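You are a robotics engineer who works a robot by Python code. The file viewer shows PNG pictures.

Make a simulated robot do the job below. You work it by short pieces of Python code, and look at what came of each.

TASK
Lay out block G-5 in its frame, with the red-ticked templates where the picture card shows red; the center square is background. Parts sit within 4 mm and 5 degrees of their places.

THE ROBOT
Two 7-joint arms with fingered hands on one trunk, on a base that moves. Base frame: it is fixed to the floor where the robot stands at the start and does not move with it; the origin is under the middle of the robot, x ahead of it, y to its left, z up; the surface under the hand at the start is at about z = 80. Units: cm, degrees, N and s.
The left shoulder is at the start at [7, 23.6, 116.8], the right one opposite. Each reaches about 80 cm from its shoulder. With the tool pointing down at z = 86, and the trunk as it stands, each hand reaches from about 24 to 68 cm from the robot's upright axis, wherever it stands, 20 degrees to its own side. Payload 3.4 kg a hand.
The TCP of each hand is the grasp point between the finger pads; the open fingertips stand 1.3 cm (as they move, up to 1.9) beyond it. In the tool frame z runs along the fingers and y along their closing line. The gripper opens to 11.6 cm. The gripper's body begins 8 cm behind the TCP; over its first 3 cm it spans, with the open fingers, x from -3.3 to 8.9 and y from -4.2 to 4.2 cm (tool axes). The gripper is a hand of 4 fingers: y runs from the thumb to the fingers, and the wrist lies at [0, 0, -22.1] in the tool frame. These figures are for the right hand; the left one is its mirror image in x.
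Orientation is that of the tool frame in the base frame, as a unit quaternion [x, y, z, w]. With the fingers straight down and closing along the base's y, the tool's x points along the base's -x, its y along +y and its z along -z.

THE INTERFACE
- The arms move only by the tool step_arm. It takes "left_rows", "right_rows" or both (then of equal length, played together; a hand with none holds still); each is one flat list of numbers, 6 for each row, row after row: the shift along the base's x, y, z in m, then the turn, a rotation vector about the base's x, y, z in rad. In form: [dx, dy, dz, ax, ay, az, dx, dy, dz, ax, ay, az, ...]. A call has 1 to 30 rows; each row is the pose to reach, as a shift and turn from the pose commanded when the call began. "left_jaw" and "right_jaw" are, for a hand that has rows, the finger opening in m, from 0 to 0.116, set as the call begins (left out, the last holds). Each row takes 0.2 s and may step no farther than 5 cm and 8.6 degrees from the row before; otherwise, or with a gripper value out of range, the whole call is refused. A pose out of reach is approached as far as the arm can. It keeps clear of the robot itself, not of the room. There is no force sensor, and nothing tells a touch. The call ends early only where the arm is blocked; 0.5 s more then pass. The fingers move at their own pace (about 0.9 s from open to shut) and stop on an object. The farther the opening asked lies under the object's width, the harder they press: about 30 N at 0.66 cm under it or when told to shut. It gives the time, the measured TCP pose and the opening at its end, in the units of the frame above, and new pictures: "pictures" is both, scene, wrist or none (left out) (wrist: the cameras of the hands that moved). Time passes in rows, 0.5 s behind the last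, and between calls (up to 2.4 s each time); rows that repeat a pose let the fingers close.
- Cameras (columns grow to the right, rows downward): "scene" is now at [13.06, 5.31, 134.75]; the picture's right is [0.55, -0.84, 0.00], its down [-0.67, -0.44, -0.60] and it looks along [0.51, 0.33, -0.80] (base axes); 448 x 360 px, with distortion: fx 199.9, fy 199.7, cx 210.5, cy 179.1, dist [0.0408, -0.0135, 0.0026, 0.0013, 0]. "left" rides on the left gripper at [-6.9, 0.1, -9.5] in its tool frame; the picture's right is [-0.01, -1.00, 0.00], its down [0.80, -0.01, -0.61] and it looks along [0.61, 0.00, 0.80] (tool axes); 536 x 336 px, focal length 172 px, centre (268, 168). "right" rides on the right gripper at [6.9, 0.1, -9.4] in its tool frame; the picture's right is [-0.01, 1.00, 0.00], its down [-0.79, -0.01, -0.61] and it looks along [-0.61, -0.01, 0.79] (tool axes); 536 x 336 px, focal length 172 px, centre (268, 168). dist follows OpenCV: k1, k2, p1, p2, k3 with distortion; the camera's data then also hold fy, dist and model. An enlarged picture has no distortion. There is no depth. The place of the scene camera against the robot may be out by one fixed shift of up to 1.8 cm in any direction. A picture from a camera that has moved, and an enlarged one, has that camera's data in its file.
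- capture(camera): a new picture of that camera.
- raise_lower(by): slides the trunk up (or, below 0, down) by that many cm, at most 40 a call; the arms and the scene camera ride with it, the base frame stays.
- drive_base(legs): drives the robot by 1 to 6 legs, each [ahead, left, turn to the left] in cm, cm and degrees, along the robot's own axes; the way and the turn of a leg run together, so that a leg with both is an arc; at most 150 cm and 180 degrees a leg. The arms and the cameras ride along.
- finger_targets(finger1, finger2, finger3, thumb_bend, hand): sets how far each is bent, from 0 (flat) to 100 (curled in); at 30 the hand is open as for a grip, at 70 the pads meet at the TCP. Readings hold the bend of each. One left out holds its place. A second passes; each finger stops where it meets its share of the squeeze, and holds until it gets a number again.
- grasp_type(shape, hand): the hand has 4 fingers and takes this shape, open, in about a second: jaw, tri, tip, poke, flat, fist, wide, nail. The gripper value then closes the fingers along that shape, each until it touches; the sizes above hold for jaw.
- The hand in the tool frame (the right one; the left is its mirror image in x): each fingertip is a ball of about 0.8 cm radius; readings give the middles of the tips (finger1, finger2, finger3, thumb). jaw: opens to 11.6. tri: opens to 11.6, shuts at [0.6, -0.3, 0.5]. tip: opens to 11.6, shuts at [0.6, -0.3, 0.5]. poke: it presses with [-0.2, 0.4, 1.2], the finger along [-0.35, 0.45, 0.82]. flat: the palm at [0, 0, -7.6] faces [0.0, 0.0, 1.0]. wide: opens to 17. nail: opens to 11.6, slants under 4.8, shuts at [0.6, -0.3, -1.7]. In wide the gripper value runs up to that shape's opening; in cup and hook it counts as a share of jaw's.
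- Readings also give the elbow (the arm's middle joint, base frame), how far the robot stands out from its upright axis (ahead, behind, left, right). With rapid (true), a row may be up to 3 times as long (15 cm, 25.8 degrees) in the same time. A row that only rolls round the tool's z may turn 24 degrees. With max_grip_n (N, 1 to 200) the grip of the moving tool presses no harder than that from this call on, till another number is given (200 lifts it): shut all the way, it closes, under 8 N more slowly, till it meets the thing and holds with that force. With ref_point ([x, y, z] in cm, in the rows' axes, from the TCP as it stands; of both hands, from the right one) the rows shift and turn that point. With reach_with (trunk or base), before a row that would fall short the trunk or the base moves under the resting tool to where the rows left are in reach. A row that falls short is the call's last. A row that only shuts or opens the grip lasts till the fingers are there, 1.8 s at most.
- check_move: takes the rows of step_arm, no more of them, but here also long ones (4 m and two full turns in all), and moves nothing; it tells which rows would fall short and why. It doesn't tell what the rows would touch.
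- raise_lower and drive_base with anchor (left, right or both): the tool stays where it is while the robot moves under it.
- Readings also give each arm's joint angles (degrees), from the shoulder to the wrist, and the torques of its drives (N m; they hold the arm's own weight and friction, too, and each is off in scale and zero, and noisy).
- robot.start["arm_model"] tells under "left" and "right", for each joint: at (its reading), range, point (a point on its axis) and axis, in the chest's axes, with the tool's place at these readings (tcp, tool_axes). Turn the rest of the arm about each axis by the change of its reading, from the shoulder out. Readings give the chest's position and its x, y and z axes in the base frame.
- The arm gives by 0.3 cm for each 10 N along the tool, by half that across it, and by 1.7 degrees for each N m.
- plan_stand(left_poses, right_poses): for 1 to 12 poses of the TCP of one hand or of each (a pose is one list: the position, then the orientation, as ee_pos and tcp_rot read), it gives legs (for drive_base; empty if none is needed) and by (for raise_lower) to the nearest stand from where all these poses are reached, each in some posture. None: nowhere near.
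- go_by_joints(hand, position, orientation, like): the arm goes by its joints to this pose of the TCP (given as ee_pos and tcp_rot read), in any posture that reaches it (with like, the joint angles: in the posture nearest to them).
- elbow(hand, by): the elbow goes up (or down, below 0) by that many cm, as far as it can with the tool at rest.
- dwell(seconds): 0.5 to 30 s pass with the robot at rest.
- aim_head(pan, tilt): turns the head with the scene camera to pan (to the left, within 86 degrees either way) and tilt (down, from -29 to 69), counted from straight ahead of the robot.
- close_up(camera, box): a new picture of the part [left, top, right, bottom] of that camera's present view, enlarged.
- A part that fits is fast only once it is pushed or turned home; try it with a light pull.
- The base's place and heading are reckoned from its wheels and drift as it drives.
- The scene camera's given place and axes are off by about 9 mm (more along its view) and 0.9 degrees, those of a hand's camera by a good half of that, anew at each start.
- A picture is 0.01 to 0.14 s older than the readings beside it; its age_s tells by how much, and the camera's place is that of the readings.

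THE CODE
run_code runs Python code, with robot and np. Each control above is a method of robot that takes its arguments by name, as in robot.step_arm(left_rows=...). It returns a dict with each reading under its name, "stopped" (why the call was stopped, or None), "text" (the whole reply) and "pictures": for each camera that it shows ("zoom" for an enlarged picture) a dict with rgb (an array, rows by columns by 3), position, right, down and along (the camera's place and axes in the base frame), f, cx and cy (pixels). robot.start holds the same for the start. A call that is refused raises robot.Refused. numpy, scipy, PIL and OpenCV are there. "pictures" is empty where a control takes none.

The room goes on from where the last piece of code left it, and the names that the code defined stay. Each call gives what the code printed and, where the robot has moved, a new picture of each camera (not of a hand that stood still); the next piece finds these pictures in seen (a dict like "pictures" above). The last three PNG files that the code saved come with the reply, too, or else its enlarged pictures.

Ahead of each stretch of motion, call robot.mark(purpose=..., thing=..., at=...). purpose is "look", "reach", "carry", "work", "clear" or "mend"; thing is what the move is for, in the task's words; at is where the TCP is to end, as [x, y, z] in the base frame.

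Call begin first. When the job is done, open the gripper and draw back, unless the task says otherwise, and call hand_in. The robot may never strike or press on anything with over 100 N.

Request:
begin()

```text
The code runs in /workdir/runs/start0.
t: 0.0
left_ee_pos: [31.48, 36.77, 109.9]
left_tcp_rot: [0.001, 1.0, -0.001, 0.0]
left_opening: 11.58
left_shape: jaw
left_bend: [30.0, 30.0, 30.0, 30.0]
left_fingertips: [[-1.91, 6.55, 0.54], [1.93, 6.63, 0.42], [1.92, -6.59, 0.51], [-1.93, -6.59, 0.49]]
left_joint angles: [47.6, 97.5, -18.4, 125.9, -67.6, 110.2, -54.4]
left_joint torques: [4.15, 5.96, 4.87, -1.95, -0.05, -0.04, 0.01]
left_elbow: [6.7, 50.91, 120.72]
right_ee_pos: [34.72, 3.42, 114.23]
right_tcp_rot: [0.0, 1.0, 0.0, -0.001]
right_opening: 11.6
right_shape: jaw
right_bend: [30.0, 30.0, 30.0, 30.0]
right_fingertips: [[1.9, 6.54, 0.44], [-1.82, 6.54, 0.42], [-1.91, -6.58, 0.53], [1.89, -6.61, 0.49]]
right_joint angles: [100.3, 6.6, -64.3, 95.6, 104.0, -115.2, 4.5]
right_joint torques: [15.69, 1.17, 6.02, -1.48, 0.07, 0.11, -0.14]
right_elbow: [33.56, -24.26, 123.12]
trunk travel left (down, up): [-67.5, 26.5]
robot x, y, heading: [-0.2, 0.2, 0.0]
stands out: [41.4, 26.3, 57.9, 30.2]
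chest position: [0.28, 0.07, 116.77]
chest axes: [[1.0, 0.0, -0.002], [0.0, 1.0, -0.0016], [0.002, 0.0016, 1.0]]
head pan, tilt: [33.2, 52.7]
at 0 s; pictures: scene, right, left
```

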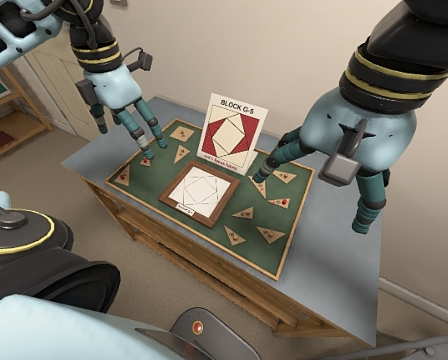

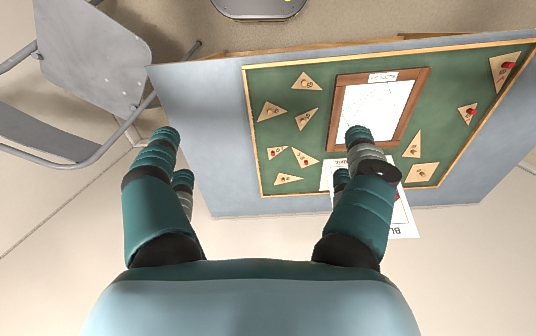

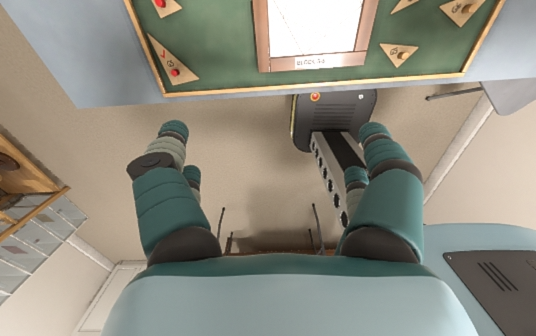

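```python
print(robot.start.keys())
for k,v in robot.start['pictures'].items():
    print(k,{a:(b if a!='rgb' else b.shape) for a,b in v.items()})
r=robot.close_up(camera='scene',box=[190,85,280,185])
r=robot.close_up(camera='scene',box=[150,155,250,235])
r=robot.close_up(camera='scene',box=[100,110,320,290])
print({a:(b if a!='rgb' else b.shape) for a,b in r['pictures']['zoom'].items()})
```

```text
dict_keys(['stopped', 'text', 't', 'left_ee_pos', 'left_tcp_rot', 'left_opening', 'left_shape', 'left_bend', 'left_fingertips', 'left_joint angles', 'left_joint torques', 'left_elbow', 'right_ee_pos', 'right_tcp_rot', 'right_opening', 'right_shape', 'right_bend', 'right_fingertips', 'right_joint angles', 'right_joint torques', 'right_elbow', 'trunk travel left (down, up)', 'robot x, y, heading', 'stands out', 'chest position', 'chest axes', 'head pan, tilt', 'pictures', 'arm_model'])
scene {'position': array([ 13.06,   5.31, 134.75]), 'right': array([ 5.480e-01, -8.365e-01,  2.000e-04]), 'down': array([-0.6667, -0.4369, -0.6038]), 'along': array([ 0.5052,  0.3307, -0.7971]), 'f': 199.9, 'cx': 210.5, 'cy': 179.1, 'fy': 199.7, 'dist': array([ 0.0408, -0.0135,  0.0026,  0.0013,  0.    ]), 'model': 'radial', 'age_s': 0.05, 'rgb': (360, 448, 3)}
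right {'position': array([ 27.74,   3.49, 123.78]), 'right': array([1.e-02, 1.e+00, 6.e-04]), 'down': array([ 0.7957, -0.0083,  0.6057]), 'along': array([ 0.6056, -0.0056, -0.7957]), 'f': 172.5, 'cx': 268.0, 'cy': 168.0, 'age_s': 0.032, 'rgb': (336, 536, 3)}
left {'position': array([ 38.48,  36.84, 119.29]), 'right': array([ 0.0094, -1.    ,  0.0013]), 'down': array([-0.7947, -0.0067,  0.607 ]), 'along': array([-0.6069, -0.0068, -0.7948]), 'f': 172.5, 'cx': 268.0, 'cy': 168.0, 'age_s': 0.028, 'rgb': (336, 536, 3)}
{'position': array([ 13.06,   5.31, 134.75]), 'right': array([ 5.480e-01, -8.365e-01,  2.000e-04]), 'down': array([-0.6667, -0.4369, -0.6038]), 'along': array([ 0.5052,  0.3307, -0.7971]), 'f': 401.7, 'cx': 225.3, 'cy': 138.5, 'age_s': 0.05, 'rgb': (358, 448, 3)}
at 0 s; pictures: 002_zoom.png, 003_zoom.png, 004_zoom.png
```

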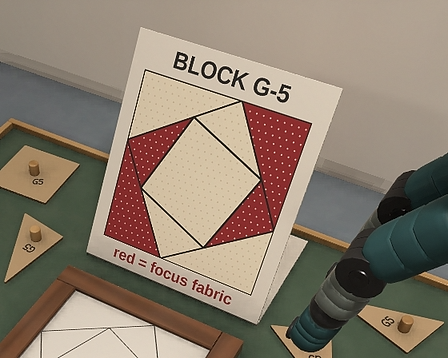

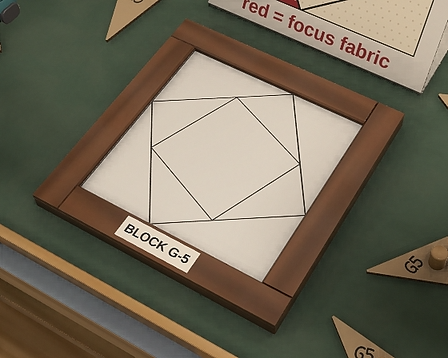

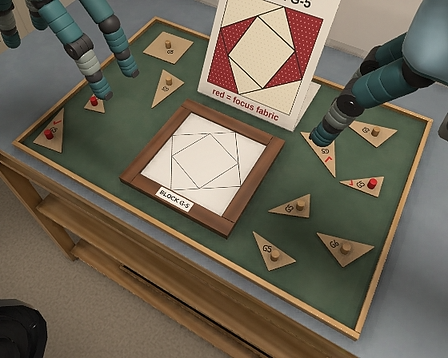

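```python
Z={}
for n,b in dict(a=[215,195,295,260],b=[240,160,305,215],c=[105,115,205,195]).items():
    Z[n]=robot.close_up(camera='scene',box=b)['pictures']['zoom']
import os
print(os.listdir('.'))
```

```text
['now.json', '.link', '.new', '.mark', '.shown', 'printed.txt', 'pics']
at 0 s; pictures: 005_zoom.png, 006_zoom.png, 007_zoom.png
```

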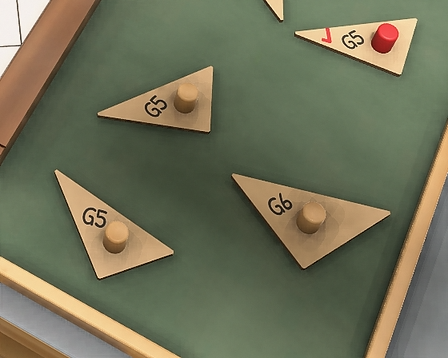

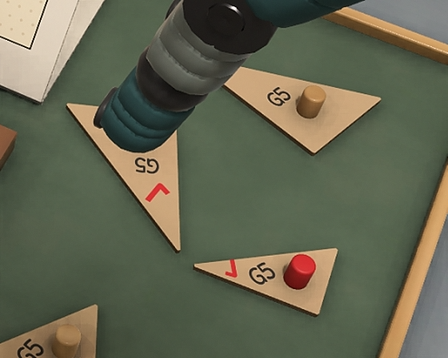

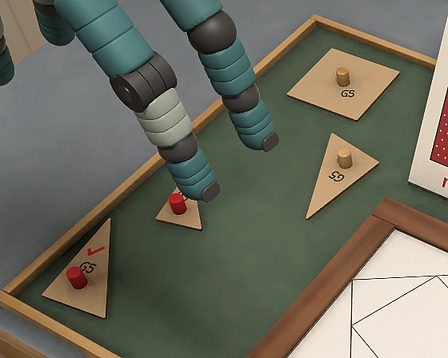

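```python
for n,c,b in [('r1','right',[240,60,350,200]),('r2','right',[390,35,536,195]),('l1','left',[130,0,300,100])]:
    Z[n]=robot.close_up(camera=c,box=b)['pictures']['zoom']
```

```text
at 0 s; pictures: 008_zoom.png, 009_zoom.png, 010_zoom.png
```

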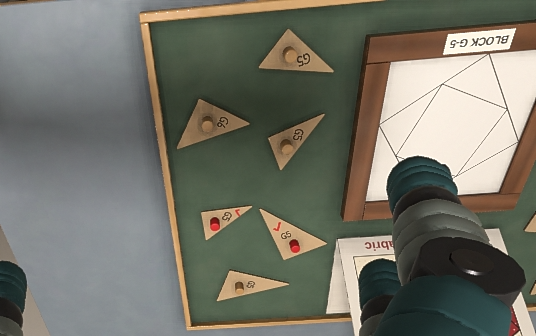

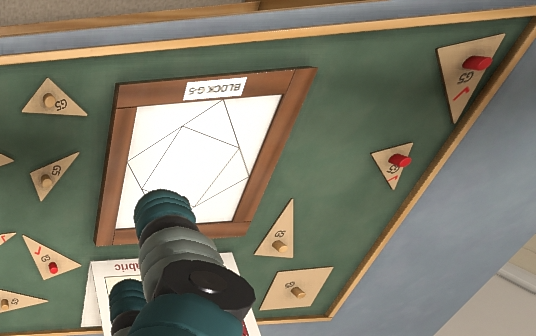

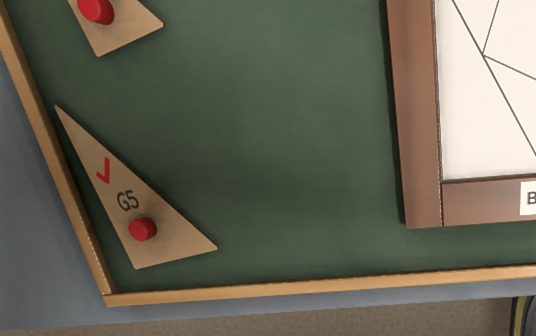

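```python
import cv2
from PIL import Image
from scipy.spatial.transform import Rotation as Rot
def proj(p,P):
    P=np.asarray(P,float); d=P-p['position']
    z=d@p['along']; x=d@p['right']/z; y=d@p['down']/z
    if 'dist' in p and p['dist'] is not None:
        k1,k2,p1,p2,k3=p['dist']; r2=x*x+y*y; k=1+k1*r2+k2*r2**2+k3*r2**3
        x,y=x*k+2*p1*x*y+p2*(r2+2*x*x), y*k+p1*(r2+2*y*y)+2*p2*x*y
    return np.stack([p['f']*x+p['cx'],p.get('fy',p['f'])*y+p['cy']],-1)
def ray(p,uv):
    uv=np.asarray(uv,float)
    x=(uv[...,0]-p['cx'])/p['f']; y=(uv[...,1]-p['cy'])/p.get('fy',p['f'])
    if 'dist' in p and p['dist'] is not None:
        q=cv2.undistortPoints(np.stack([x,y],-1).reshape(-1,1,2),np.eye(3),np.array(p['dist'])).reshape(uv.shape); x,y=q[...,0],q[...,1]
    return x[...,None]*p['right']+y[...,None]*p['down']+p['along']
def back(p,uv,z):
    d=ray(p,uv); t=(z-p['position'][2])/d[...,2]
    return p['position']+t[...,None]*d
def tiles(cam,box,size):
    out=[]
    W,H=(448,360) if cam=='scene' else (536,336)
    w=size; h=size*H/W
    nx=max(1,int(np.ceil((box[2]-box[0])/(w*0.85)))); ny=max(1,int(np.ceil((box[3]-box[1])/(h*0.85))))
    for x in (np.linspace(box[0],box[2]-w,nx) if nx>1 else [(box[0]+box[2]-w)/2]):
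        for y in (np.linspace(box[1],box[3]-h,ny) if ny>1 else [(box[1]+box[3]-h)/2]):
            x=min(max(x,0),W-w); y=min(max(y,0),H-h)
            out.append(robot.close_up(camera=cam,box=[int(x),int(y),int(x+w),int(y+h)])['pictures']['zoom'])
    return out
def ortho(ps,xr,yr,z,s=20):
    # image: up = +x, right = -y
    xs=xr[1]-(np.arange(int((xr[1]-xr[0])*s))+.5)/s; ys=yr[1]-(np.arange(int((yr[1]-yr[0])*s))+.5)/s
    X,Y=np.meshgrid(xs,ys,indexing='ij'); P=np.stack([X,Y,np.full_like(X,z)],-1)
    out=np.zeros(X.shape+(3,),np.uint8); best=np.full(X.shape,0.)
    for p in ps:
        uv=proj(p,P); H,W=p['rgb'].shape[:2]
        m=np.minimum(np.minimum(uv[...,0],W-1-uv[...,0]),np.minimum(uv[...,1],H-1-uv[...,1]))
        m[((P-p['position'])@p['along'])<=0]=-1
        im=cv2.remap(np.ascontiguousarray(p['rgb']),(uv[...,0]-.5).astype(np.float32),(uv[...,1]-.5).astype(np.float32),cv2.INTER_LINEAR)
        k=m>best; out[k]=im[k]; best[k]=m[k]
    return out
def save(im,n): Image.fromarray(im).save(n)
S0=tiles('scene',[100,110,320,290],75)
R0=tiles('right',[235,35,536,205],90)
L0=tiles('left',[125,0,510,105],90)
print(len(S0),len(R0),len(L0),S0[0]['f'],R0[0]['f'])
save(ortho(S0,(20,70),(-20,55),80.5,14),'a.png')
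save(ortho(R0,(20,70),(-20,55),80.5,14),'b.png')
save(ortho(L0,(20,70),(-20,55),80.5,14),'c.png')
```

```text
16 16 18 1195.4 1027.4
at 0 s; pictures: a.png, b.png, c.png
```

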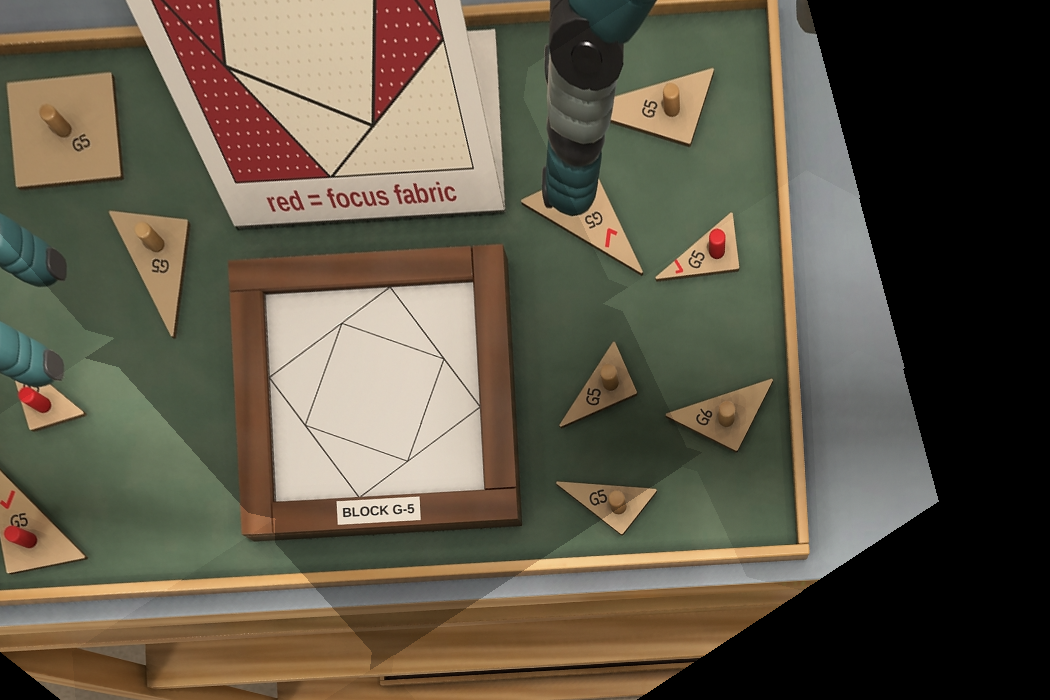

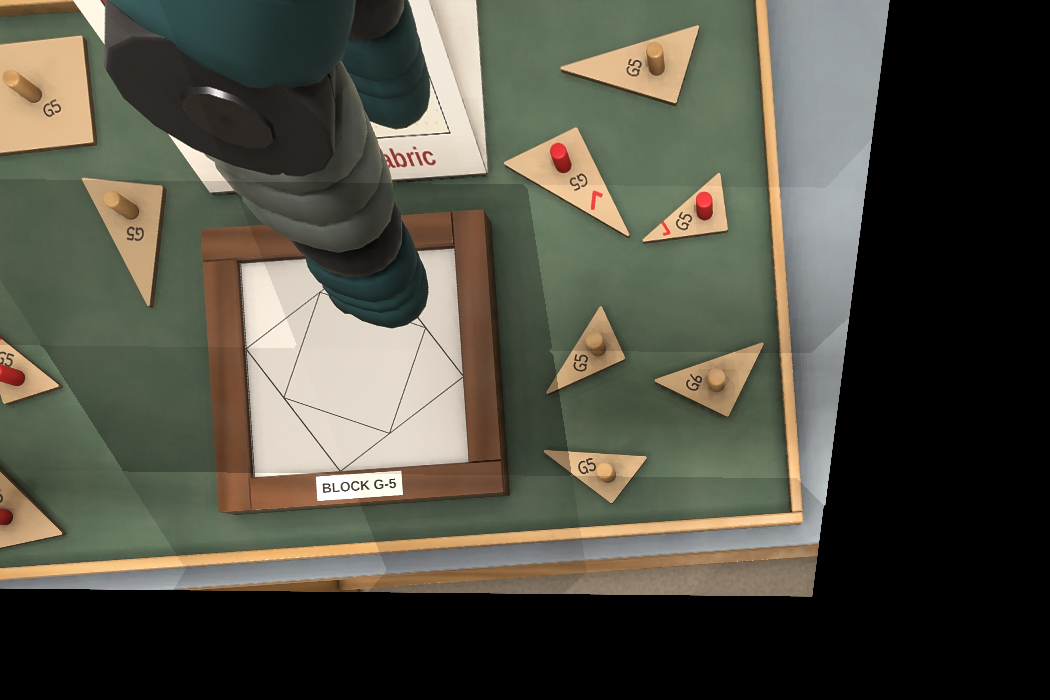

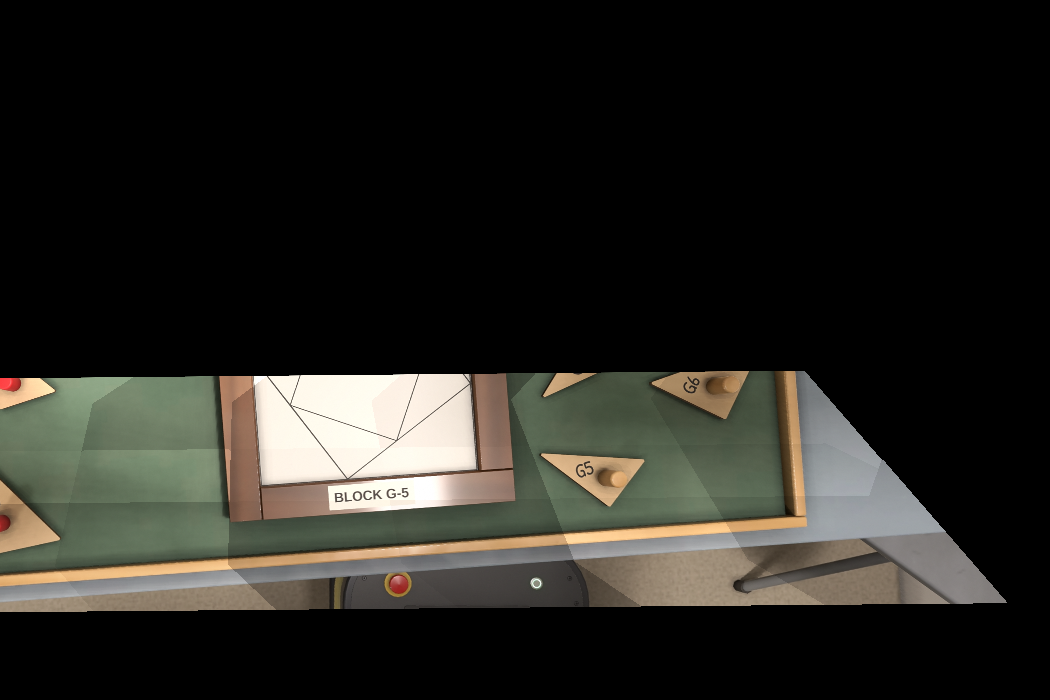

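```python
p=robot.start['pictures']
save(np.array(Image.fromarray(p['left']['rgb']).resize((1340,840),Image.LANCZOS)),'a.png')
save(ortho(S0,(26,74),(-4,62),80.5,18),'b.png')
save(ortho(R0,(26,74),(-4,62),80.5,18),'c.png')
print(robot.start['arm_model'])
```

```text
{'left': {'at': [47.64, 97.54, -18.41, 125.86, -67.58, 110.18, -54.39], 'range': [[-66.0, 170.0], [-23.0, 147.0], [-147.0, 147.0], [2.0, 144.0], [-164.0, 164.0], [-115.0, 115.0], [-172.0, 172.0]], 'point': [[6.76, 16.74, 0.05], [6.76, 23.43, 0.06], [5.97, 31.56, 0.8], [6.6, 50.65, 3.92], [15.23, 47.71, 8.32], [30.95, 36.4, 15.46], [30.97, 36.41, 9.96]], 'axis': [[0.0, -1.0, -0.0016], [0.6723, -0.0011, 0.7403], [0.0971, -0.9912, -0.0897], [0.484, 0.1258, -0.866], [-0.7617, 0.5478, -0.3461], [0.5828, 0.8126, 0.0034], [-0.003, -0.0021, 1.0]], 'slides': [False, False, False, False, False, False, False], 'tcp': [31.02, 36.45, -6.68], 'tool_axes': [[-1.0, 0.0006, -0.003], [0.0006, 1.0, 0.0021], [0.003, 0.0021, -1.0]]}, 'right': {'at': [100.26, 6.62, -64.29, 95.63, 103.99, -115.18, 4.48], 'range': [[-66.0, 170.0], [-23.0, 147.0], [-147.0, 147.0], [2.0, 144.0], [-164.0, 164.0], [-115.0, 115.0], [-172.0, 172.0]], 'point': [[6.76, -17.1, 0.0], [6.76, -23.79, -0.01], [14.78, -24.74, 1.45], [33.56, -24.39, 6.16], [35.65, -15.71, 10.94], [34.17, 2.89, 19.75], [34.18, 2.9, 14.25]], 'axis': [[0.0, -1.0, -0.0016], [0.1801, 0.0015, -0.9836], [0.9771, -0.1155, 0.1788], [-0.2115, -0.4323, 0.8766], [-0.072, 0.9013, 0.4271], [0.9969, 0.0781, 0.0032], [0.003, 0.002, -1.0]], 'slides': [False, False, False, False, False, False, False], 'tcp': [34.23, 2.94, -2.39], 'tool_axes': [[-1.0, 0.0, -0.003], [0.0, 1.0, 0.002], [0.003, 0.002, -1.0]]}}
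at 0 s; pictures: a.png, b.png, c.png
```

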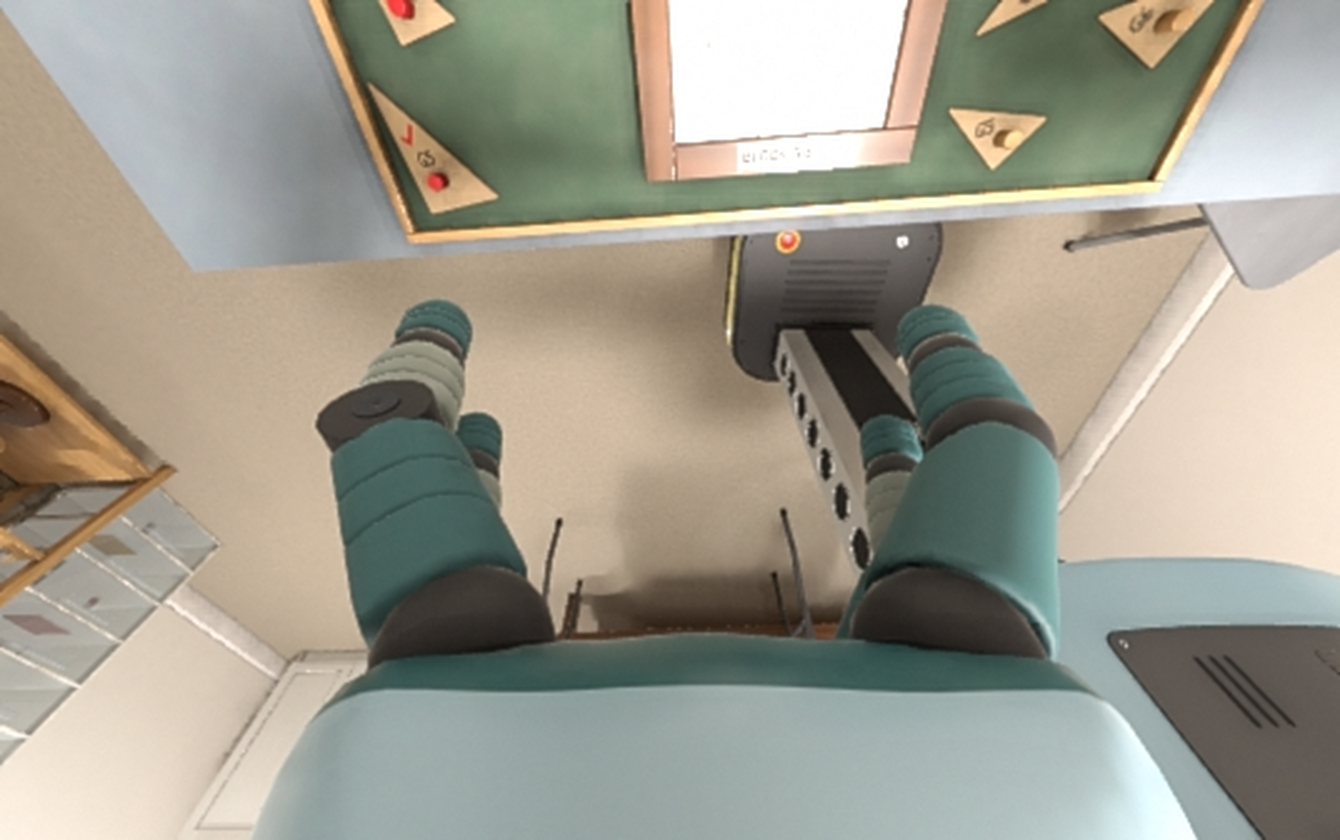

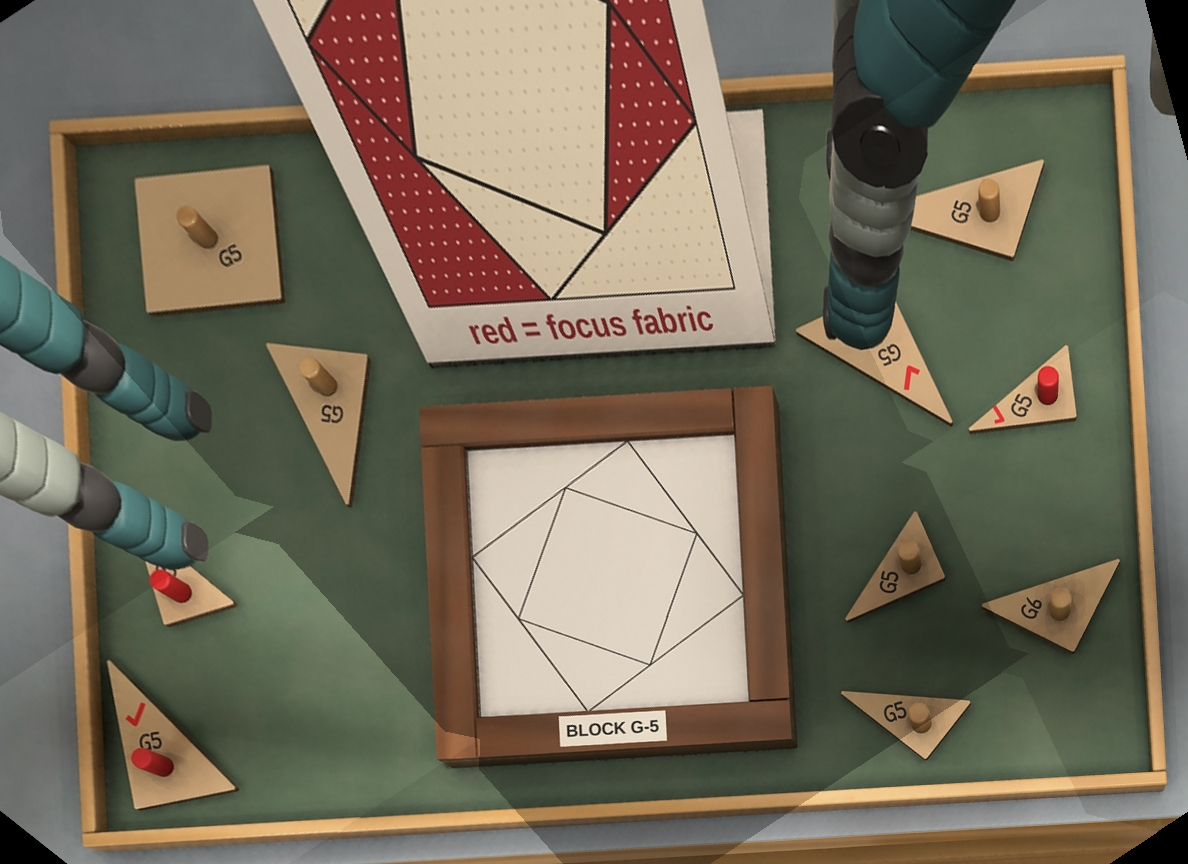

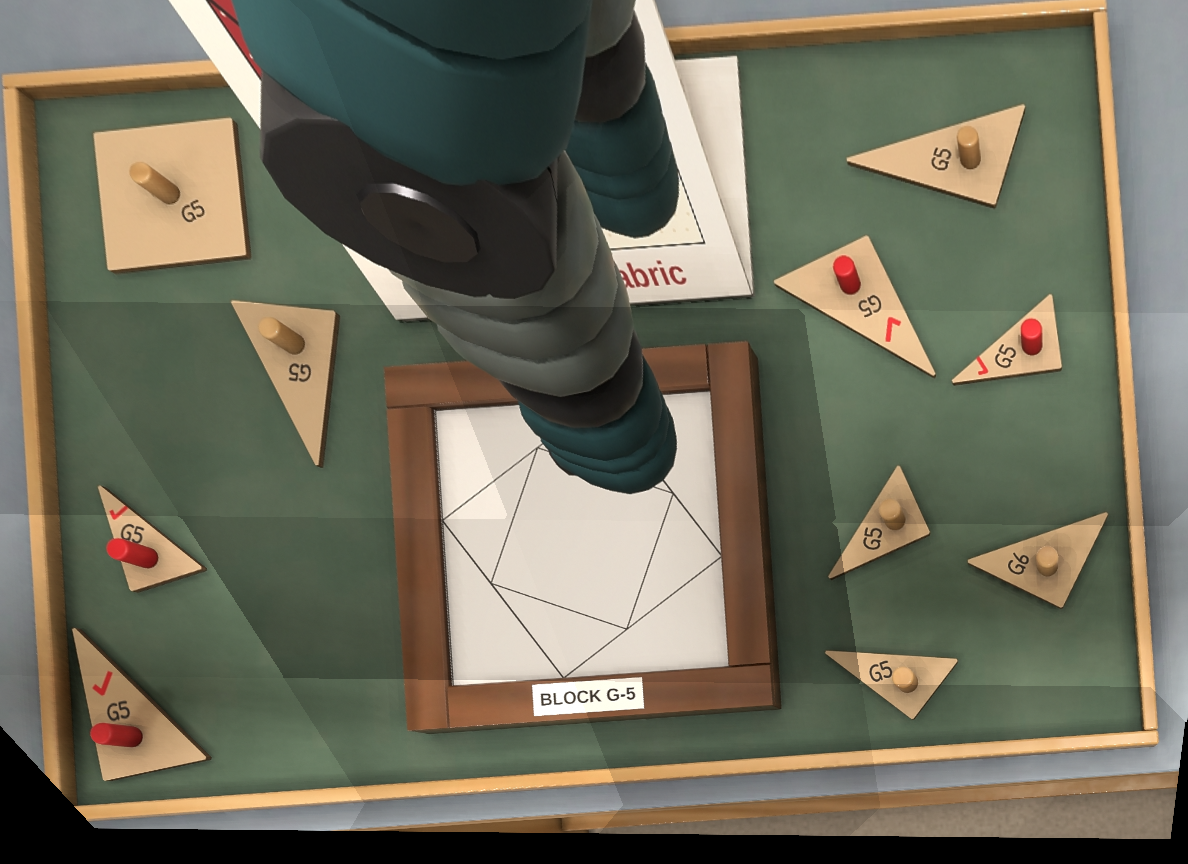

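```python
from scipy.ndimage import map_coordinates, gaussian_filter1d
from scipy.optimize import least_squares
def pick(ps,P):
    best=None;bm=0
    for p in ps:
        if ((P-p['position'])@p['along']).min()<=0: continue
        uv=proj(p,P);H,W=p['rgb'].shape[:2]
        m=min(uv[:,0].min(),W-uv[:,0].max(),uv[:,1].min(),H-uv[:,1].max())
        if m>1 and m>bm: bm=m;best=(p,uv)
    return best
def prof(ps,P):
    b=pick(ps,P)
    if b is None: return None
    p,uv=b
    return cv2.remap(np.ascontiguousarray(p['rgb']),(uv[None,:,0]-.5).astype(np.float32),(uv[None,:,1]-.5).astype(np.float32),cv2.INTER_LINEAR)[0].astype(float)
def istan(c): return c[0]>c[1]*1.06 and c[1]>c[2]*1.08 and c[0]>85 and c[0]<c[1]*1.6
def edgepts(ps,a,b,z,mode,w=0.35,n=30,m=0.1):
    # a->b with the inside on the left (counter-clockwise from above); outward normal
    a=np.array(a,float);b=np.array(b,float);d=(b-a)/np.linalg.norm(b-a);nr=np.array([d[1],-d[0]])
    t=np.arange(-w,w+1e-6,0.01);out=[]
    for s in np.linspace(m,1-m,n):
        q=a+s*(b-a);P=np.c_[q+t[:,None]*nr,np.full(len(t),z)]
        c=prof(ps,P)
        if c is None: continue
        if mode=='line':
            g=gaussian_filter1d(c.mean(1),1.5);i=g.argmin()
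            if i<8 or i>len(t)-9: continue
            l=g[max(0,i-14):i].max();r=g[i:i+15].max()
            if min(l,r)<120 or min(l,r)-g[i]<20 or abs(l-r)>0.2*l: continue
            sl=slice(i-8,i+9);ww=np.clip(min(l,r)-g[sl]-0.3*(min(l,r)-g[i]),0,None)
            out.append(q+nr*(ww@t[sl]/ww.sum()))
        else:
            g=-gaussian_filter1d(c[:,0],1.5,order=1)
            ok=[i for i in range(8,len(t)-4) if g[i]>=g[i-1] and g[i]>g[i+1] and g[i]>max(2.0,0.45*g.max()) and istan(c[i-8])]
            if not ok: continue
            i=ok[0];dd=0.5*(g[i-1]-g[i+1])/(g[i-1]-2*g[i]+g[i+1])
            out.append(q+nr*(t[i]+dd*0.01))
    return np.array(out).reshape(-1,2)
def fitline(Q,tol=0.025):
    if len(Q)<5: return None
    best=None
    for i in range(len(Q)):
        for j in range(i+3,len(Q)):
            d=Q[j]-Q[i];nr=np.array([d[1],-d[0]])/np.linalg.norm(d);k=np.abs((Q-Q[i])@nr)<tol
            if best is None or k.sum()>best.sum(): best=k
    if best.sum()<5: return None
    K=Q[best];c=K.mean(0);d=np.linalg.svd(K-c)[2][0]
    return c,d,K
def ccw(V):
    V=np.array(V,float);return np.sum(V[:,0]*np.roll(V[:,1],-1)-V[:,1]*np.roll(V[:,0],-1))>0
def fitpoly(ps,V,z,mode,w=0.4):
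    V=np.array(V,float);assert ccw(V);n=len(V)
    for ww in (w,0.22):
        Ls=[fitline(edgepts(ps,V[i],V[(i+1)%n],z,mode,ww)) for i in range(n)]
        ok=np.zeros(n,bool)
        for i in range(n):
            A,B=Ls[i-1],Ls[i]
            if A is None or B is None: continue
            s=np.linalg.solve(np.c_[A[1],-B[1]],B[0]-A[0]);V[i]=A[0]+s[0]*A[1];ok[i]=True
    return V,ok,Ls
px=lambda L:np.array([[74-r/18,62-c/18] for c,r in L])
# corners: right angle, end of short leg, end of long leg (counter-clockwise)
initR=dict(sq=px([(94,133),(108,270),(247,256),(233,118)]),bpL=px([(337,311),(232,301),(319,465)]),srL=px([(131,591),(205,568),(99,486)]),brL=px([(104,780),(208,758),(74,628)]),
 bpR=px([(995,207),(1025,105),(847,159)]),brR=px([(867,236),(775,283),(935,376)]),srR=px([(1061,369),(1052,294),(952,383)]),sp1=px([(930,532),(899,465),(828,578)]),sp2=px([(913,718),(958,659),(826,652)]),g6=px([(1062,607),(1108,513),(968,562)]),
 mid=px([(603,400),(443,521),(563,678),(722,556)]),inn=px([(538,448),(491,583),(627,629),(673,493)]))
initS=dict(sq=px([(135,179),(147,312),(282,299),(270,165)]),bpL=px([(368,354),(267,344),(348,505)]),brL=px([(135,809),(236,789),(108,660)]),
 bpR=px([(1013,257),(1044,160),(872,213)]),srR=px([(1076,419),(1067,346),(969,431)]),sp1=px([(945,577),(916,511),(846,620)]),sp2=px([(925,758),(970,701),(841,691)]),g6=px([(1074,651),(1119,560),(982,605)]),
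 mid=px([(628,441),(473,557),(588,711),(743,596)]),inn=px([(566,487),(519,619),(650,664),(697,533)]))
FR={};FS={}
for nm,ps,init,F in (('R',R0,initR,FR),('S',S0,initS,FS)):
    for k,V in init.items():
        V,ok,Ls=fitpoly(ps,V,80.5,'line' if k in('mid','inn') else 'tan');F[k]=(V,ok,Ls)
        print(nm,k,np.round(np.linalg.norm(V-np.roll(V,-1,0),axis=1),2),[0 if L is None else len(L[2]) for L in Ls],np.round(V[0],2))
save(ortho(L0,(26,74),(-4,62),80.5,18),'c.png')
```

```text
R sq [7.66 7.75 7.64 7.73] [30, 25, 30, 19] [66.58 56.81]
R bpL [ 5.89 10.62  8.89] [30, 30, 30] [56.71 43.35]
R srL [4.26 7.63 6.36] [30, 28, 23] [41.13 54.75]
R brL [ 5.95 10.67  8.9 ] [30, 30, 26] [30.6  56.26]
R bpR [ 5.88 10.69  8.9 ] [30, 30, 30] [62.61  6.7 ]
R brR [ 5.94 10.68  8.86] [30, 30, 30] [60.94 13.8 ]
R srR [4.24 7.67 6.4 ] [30, 29, 30] [53.55  3.  ]
R sp1 [4.25 7.68 6.4 ] [30, 30, 30] [44.38 10.31]
R sp2 [4.27 7.7  6.39] [30, 30, 30] [34.01 11.3 ]
R g6 [6.02 8.53 6.03] [30, 30, 30] [40.21  2.99]
R mid [11.06 11.05 11.1  11.01] [20, 30, 30, 14] [51.8  28.64]
R inn [7.96 7.96 7.99 7.91] [30, 30, 30, 0] [49.11 32.11]
S sq [7.48 7.54 7.48 7.52] [30, 28, 30, 29] [64.08 54.52]
S bpL [ 5.76 10.28  8.59] [30, 29, 30] [54.3  41.56]
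S brL [ 5.8  10.34  8.65] [30, 30, 30] [29.02 54.51]
S bpR [ 5.77 10.44  8.66] [30, 21, 22] [59.7   5.69]
S srR [4.15 7.49 6.25] [30, 29, 30] [50.81  2.18]
S sp1 [4.14 7.51 6.25] [30, 30, 30] [41.92  9.48]
S sp2 [4.17 7.51 6.24] [30, 30, 30] [31.79 10.57]
S g6 [5.89 8.34 5.89] [30, 30, 30] [37.76  2.35]
S mid [10.78 10.72 10.8  10.71] [30, 30, 29, 30] [49.5  27.14]
S inn [7.74 7.75 7.75 7.72] [30, 30, 30, 30] [46.9  30.58]
at 0 s; pictures: c.png
```

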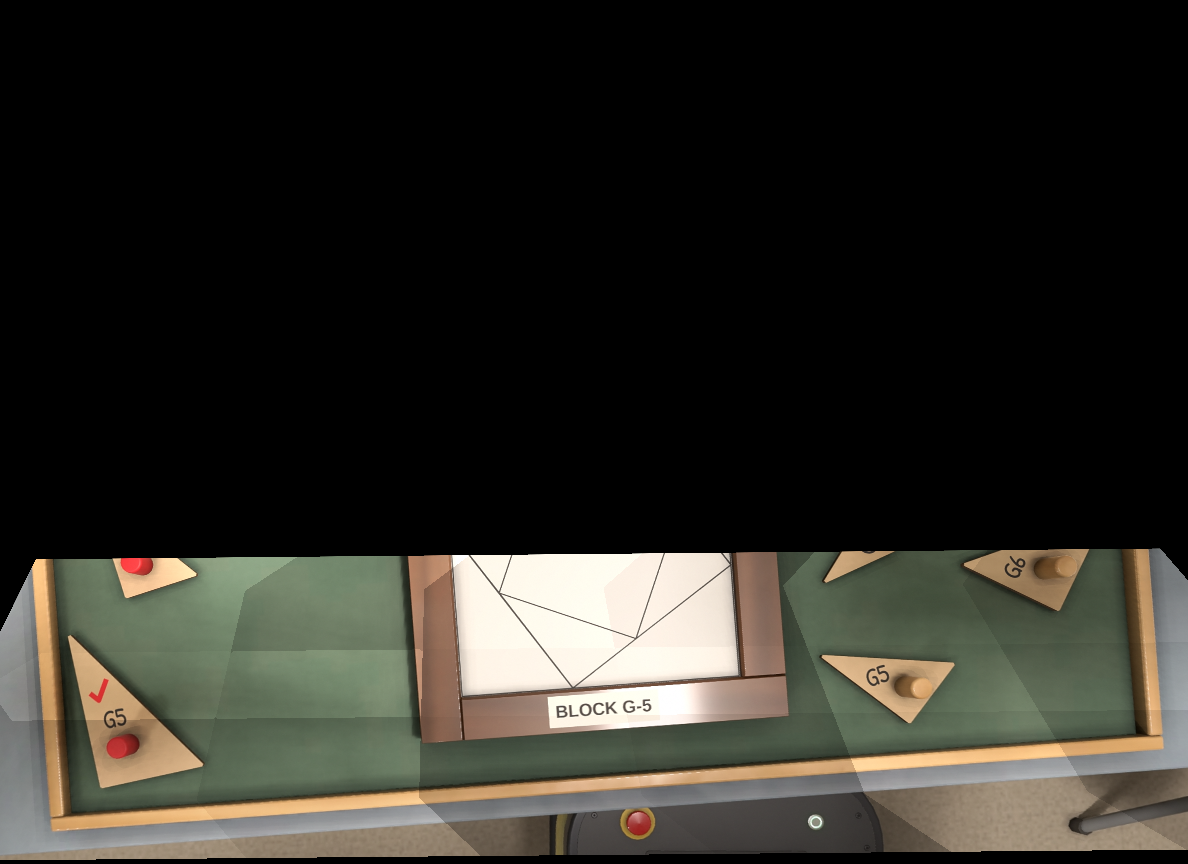

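```python
A=robot.close_up(camera='scene',box=[60,150,320,360])['pictures']['zoom']
B=robot.close_up(camera='right',box=[180,0,400,110])['pictures']['zoom']
C=robot.close_up(camera='left',box=[260,70,420,170])['pictures']['zoom']
```

```text
at 0 s; pictures: 061_zoom.png, 062_zoom.png, 063_zoom.png
```

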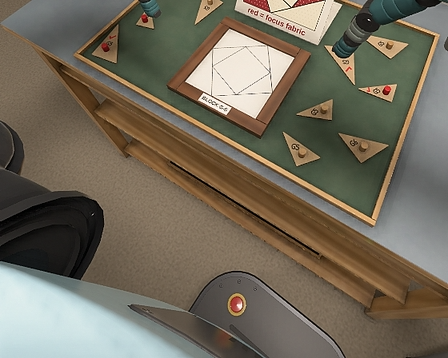

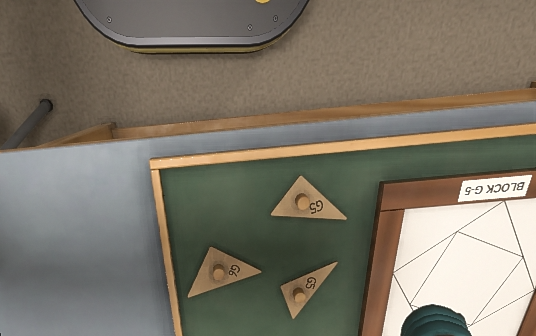

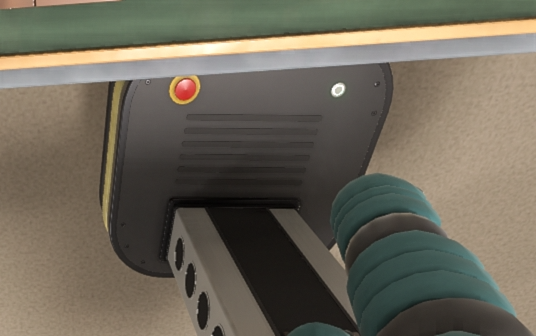

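```python
def tri(rs):
    A_=np.zeros((3,3));b=np.zeros(3)
    for o,d in rs:
        d=d/np.linalg.norm(d);M=np.eye(3)-np.outer(d,d);A_+=M;b+=M@o
    return np.linalg.solve(A_,b)
print('estop',tri([(A['position'],ray(A,[237,303])),(C['position'],ray(C,[185,89]))]))
for z in (15,20,25): print(z,'base front',back(B,[180,53],z),back(B,[110,50],z),back(B,[250,50],z))
for z in (0,10,20,40): print(z,'shelf',back(B,[112,124],z),back(B,[300,112],z),back(B,[530,84],z), back(A,[127,156],z),back(A,[368,318],z))
print('table edge',back(B,[10,151],79.5),back(B,[530,102],79.5))
for L,Rr in (([[62.5,51.7,82.5,0,0,0,0]],[[64.3,8.4,82.5,0,0,0,0]]),):
    try:
        print(robot.plan_stand(left_poses=[[62.5,51.7,83,1,0,0,0],[33,54,83,1,0,0,0],[44,29,83,1,0,0,0],[50,35,83,1,0,0,0]],right_poses=[[64.3,8.4,83,0,1,0,0],[36,12,83,0,1,0,0],[50,28,83,0,1,0,0],[39,30,83,0,1,0,0]])['text'])
    except Exception as e: print(e)
```

```text
estop [12.51698672 11.2470408  21.79018424]
15 base front [21.9441719  -3.19110138 15.        ] [ 21.3554634  -16.95518218  15.        ] [21.63036355 10.62887017 15.        ]
20 base front [22.21057327 -2.88400902 20.        ] [ 21.64892436 -16.01543305  20.        ] [21.9111889  10.30073677 20.        ]
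25 base front [22.47697463 -2.57691666 25.        ] [ 21.94238532 -15.07568391  25.        ] [22.19201426  9.97260337 25.        ]
0 shelf [ 34.20507142 -21.49184844   0.        ] [3.22701030e+01 2.41130826e+01 1.42108547e-14] [27.47171014 77.10092807  0.        ] [26.55035667 76.24766576  0.        ] [ 30.92497653 -22.99699129   0.        ]
10 shelf [ 33.68276802 -19.47360249  10.        ] [31.90412282 22.44697482 10.        ] [27.49338487 71.15401192 10.        ] [25.54921703 70.98327498 10.        ] [ 29.59918977 -20.89628693  10.        ]
20 shelf [ 33.16046463 -17.45535653  20.        ] [31.53814261 20.780867   20.        ] [27.51505961 65.20709577 20.        ] [24.54807739 65.7188842  20.        ] [ 28.27340302 -18.79558256  20.        ]
40 shelf [ 32.11585784 -13.41886462  40.        ] [30.80618219 17.44865135 40.        ] [27.55840908 53.31326348 40.        ] [22.5457981  55.19010264 40.        ] [ 25.62182951 -14.59417384  40.        ]
table edge [ 31.97497504 -14.96209808  79.5       ] [28.86075911 30.36194475 79.5       ]
legs: None
by: None
at 0 s; pictures: scene
```

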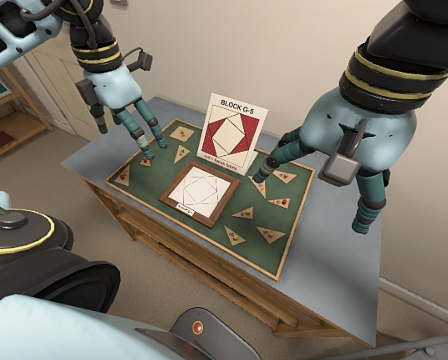

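```python
AM=robot.start['arm_model']
def fk(h,q,full=False):
    m=AM[h];R=np.eye(3);t=np.zeros(3);pts=[]
    for i in range(7):
        p_=np.array(m['point'][i]);pts.append(R@p_+t)
        Ri=Rot.from_rotvec(np.array(m['axis'][i])*np.radians(q[i]-m['at'][i])).as_matrix()
        t=t+R@(p_-Ri@p_);R=R@Ri
    o=(R@np.array(m['tcp'])+t,R@np.array(m['tool_axes']).T)
    return o+(np.array(pts),) if full else o
def Rz(a): return Rot.from_euler('z',a,degrees=True).as_matrix()
R0t=np.diag([-1.,1,-1])
def Rtool(yaw): return Rz(yaw)@R0t
def ik(h,P,Rt,q0):
    rg=np.array(AM[h]['range'])
    def f(q):
        p_,R=fk(h,q);return np.r_[p_-P,Rot.from_matrix(R@Rt.T).as_rotvec()*30,(q-q0)*0.0005]
    s=least_squares(f,np.clip(q0,rg[:,0]+3,rg[:,1]-3),bounds=(rg[:,0]+2,rg[:,1]-2))
    return s.x,np.linalg.norm(s.fun[:6])
st=np.array([3.7,28.5,116.8]);hd=3.5
for h,yaw,pts in (('left',0,[(62.5,51.7),(55,45.5),(43,54),(33,54),(44,29.5),(49,35),(38.5,34.5)]),('left',180,[(62.5,51.7),(33,54),(44,29.5)]),('right',0,[(64.3,8.4),(58,15),(36,12),(50,24.5),(49.5,28.7),(39,30.3)])):
    for xy in pts:
        P=Rz(-hd)@(np.r_[xy,82.5]-st)
        q,e=ik(h,P,Rtool(yaw-hd),np.array(AM[h]['at']))
        print(h,yaw,xy,np.round(q),round(e,2),np.round(fk(h,q,True)[2][3]))
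```

```text
left 0 (62.5, 51.7) [  66.   19.  -64.   49. -118.   88.  -68.] 0.0 [ 32.  30. -10.]
left 0 (55, 45.5) [  57.   27.  -64.   80. -120.   94.  -49.] 0.0 [ 29.  33. -13.]
left 0 (43, 54) [  38.   55.  -53.  114. -118.   94.  -44.] 0.0 [ 19.  44. -13.]
left 0 (33, 54) [  23.   70.  -48.  136. -120.   88.  -34.] 0.0 [ 13.  48. -10.]
left 0 (44, 29.5) [  53.   12.  -72.   94. -126.  100.  -21.] 0.0 [ 29.  27. -16.]
left 0 (49, 35) [  55.   18.  -68.   89. -123.   97.  -31.] 0.0 [ 29.  29. -14.]
left 0 (38.5, 34.5) [  45.   25.  -69.  113. -128.  103.  -17.] 0.0 [ 26.  32. -17.]
left 180 (62.5, 51.7) [  60.   16.  -49.   49. -132.   92.  108.] 0.0 [ 31.  29. -12.]
left 180 (33, 54) [  -7.   38.  -12.  136. -141.  113.  124.] 0.0 [  7.  40. -22.]
left 180 (44, 29.5) [-64. 145.  50. 124. -86.  47. 167.] 12.92 [29. 37.  9.]
right 0 (64.3, 8.4) [ 75.  29. -85.  55.  80. -80. -60.] 0.0 [ 31. -34.  -7.]
right 0 (58, 15) [ 73.  33. -87.  77.  78. -81. -41.] 0.0 [ 30. -36.  -7.]
right 0 (36, 12) [ 68.  62. -95. 134.  66. -81. -11.] 0.0 [ 21. -47.  -6.]
right 0 (50, 24.5) [ 73.  26. -90.  92.  75. -83. -20.] 0.0 [ 31. -33.  -8.]
right 0 (49.5, 28.7) [ 74.  18. -91.  87.  75. -83. -17.] 0.0 [ 33. -30.  -8.]
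right 0 (39, 30.3) [ 72.  20. -95. 107.  70. -85.   2.] 0.0 [ 32. -30.  -9.]
at 0 s; pictures: none, as the robot has not moved
```

```python
robot.mark(purpose='reach',thing='templates of block G-5 (stand in front of the frame)',at=[38.5,33.8,114.2])
r=robot.drive_base(legs=[[4.6,28.2,3.5]])
print(r['text'])
r=robot.aim_head(pan=0,tilt=52)
print(r['text'])
```

```text
t: 2.9
left_ee_pos: [32.23, 66.58, 109.9]
left_tcp_rot: [-0.032, 0.999, -0.001, -0.001]
left_opening: 11.58
left_shape: jaw
left_bend: [30.0, 30.0, 30.0, 30.0]
left_fingertips: [[-1.91, 6.55, 0.54], [1.93, 6.63, 0.42], [1.92, -6.59, 0.51], [-1.93, -6.59, 0.49]]
left_joint angles: [47.7, 97.6, -18.4, 125.9, -67.5, 110.2, -54.4]
left_joint torques: [4.06, 6.36, 4.63, -2.15, -0.07, -0.12, -0.01]
left_elbow: [6.83, 79.02, 120.72]
right_ee_pos: [37.79, 33.27, 114.32]
right_tcp_rot: [-0.033, 0.999, -0.001, 0.0]
right_opening: 11.6
right_shape: jaw
right_bend: [30.0, 30.0, 30.0, 30.0]
right_fingertips: [[1.9, 6.54, 0.44], [-1.82, 6.54, 0.42], [-1.91, -6.58, 0.53], [1.89, -6.61, 0.49]]
right_joint angles: [100.3, 6.6, -64.3, 95.6, 104.1, -115.3, 4.5]
right_joint torques: [15.55, 0.71, 5.9, -1.14, -0.02, 0.19, -0.17]
right_elbow: [39.11, 5.86, 122.97]
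trunk travel left (down, up): [-67.5, 26.5]
robot x, y, heading: [3.61, 27.52, 4.0]
stands out: [41.4, 26.3, 57.8, 30.2]
chest position: [3.65, 27.97, 116.83]
chest axes: [[0.9979, 0.0654, -0.002], [-0.0654, 0.9979, -0.001], [0.0019, 0.0012, 1.0]]
head pan, tilt: [33.2, 52.7]
t: 4.3
left_ee_pos: [32.43, 66.58, 109.95]
left_tcp_rot: [-0.032, 0.999, -0.001, -0.001]
left_opening: 11.58
left_shape: jaw
left_bend: [30.0, 30.0, 30.0, 30.0]
left_fingertips: [[-1.91, 6.55, 0.54], [1.93, 6.63, 0.42], [1.92, -6.59, 0.51], [-1.93, -6.59, 0.49]]
left_joint angles: [47.7, 97.6, -18.5, 125.9, -67.5, 110.1, -54.4]
left_joint torques: [3.99, 5.67, 4.78, -1.99, -0.04, -0.02, 0.03]
left_elbow: [6.83, 79.02, 120.72]
right_ee_pos: [37.79, 33.33, 114.29]
right_tcp_rot: [-0.033, 0.999, -0.001, 0.0]
right_opening: 11.6
right_shape: jaw
right_bend: [30.0, 30.0, 30.0, 30.0]
right_fingertips: [[1.9, 6.54, 0.44], [-1.82, 6.54, 0.42], [-1.91, -6.58, 0.53], [1.89, -6.61, 0.49]]
right_joint angles: [100.3, 6.6, -64.3, 95.6, 104.1, -115.3, 4.5]
right_joint torques: [15.11, 1.55, 5.98, -1.16, 0.09, 0.15, -0.14]
right_elbow: [39.11, 5.86, 122.97]
trunk travel left (down, up): [-67.5, 26.5]
robot x, y, heading: [3.61, 27.52, 4.0]
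stands out: [41.4, 26.3, 57.9, 30.2]
chest position: [3.53, 28.02, 116.8]
chest axes: [[0.9979, 0.0654, -0.002], [-0.0654, 0.9979, -0.0016], [0.0019, 0.0017, 1.0]]
head pan, tilt: [0.0, 52.1]
at 4 s; pictures: scene, right, left
```

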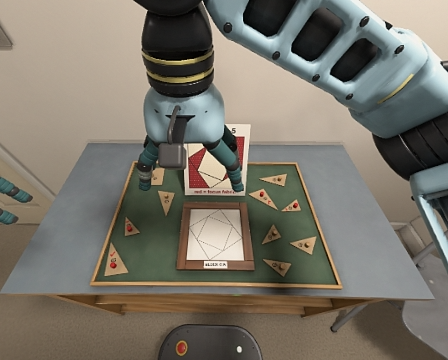

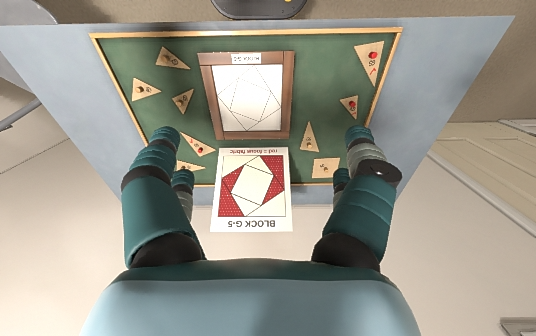

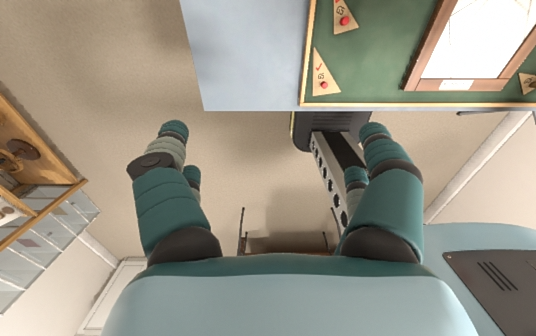

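```python
cur=r
S1=tiles('scene',[95,158,330,285],75)
R1=tiles('right',[120,35,395,190],90)
L1=tiles('left',[300,0,536,105],90)
print({a:b for a,b in S1[0].items() if a!='rgb'})
print({a:b for a,b in R1[0].items() if a!='rgb'})
save(ortho(S1,(26,74),(-4,62),80.8,18),'a.png')
save(ortho(R1,(26,74),(-4,62),80.8,18),'b.png')
save(ortho(L1,(26,74),(-4,62),80.8,18),'c.png')
```

```text
{'position': array([ 18.  ,  28.99, 134.86]), 'right': array([ 0.0659, -0.9978,  0.0016]), 'down': array([-0.7883, -0.053 , -0.613 ]), 'along': array([ 0.6118,  0.0392, -0.7901]), 'f': 1197.1, 'cx': 687.3, 'cy': 126.2, 'age_s': 0.044}
{'position': array([ 30.84,  33.05, 123.75]), 'right': array([-0.0566,  0.9984, -0.0019]), 'down': array([0.7947, 0.0461, 0.6053]), 'along': array([ 0.6045,  0.0326, -0.7959]), 'f': 1027.4, 'cx': 881.4, 'cy': 793.3, 'age_s': 0.026}
at 4 s; pictures: a.png, b.png, c.png
```

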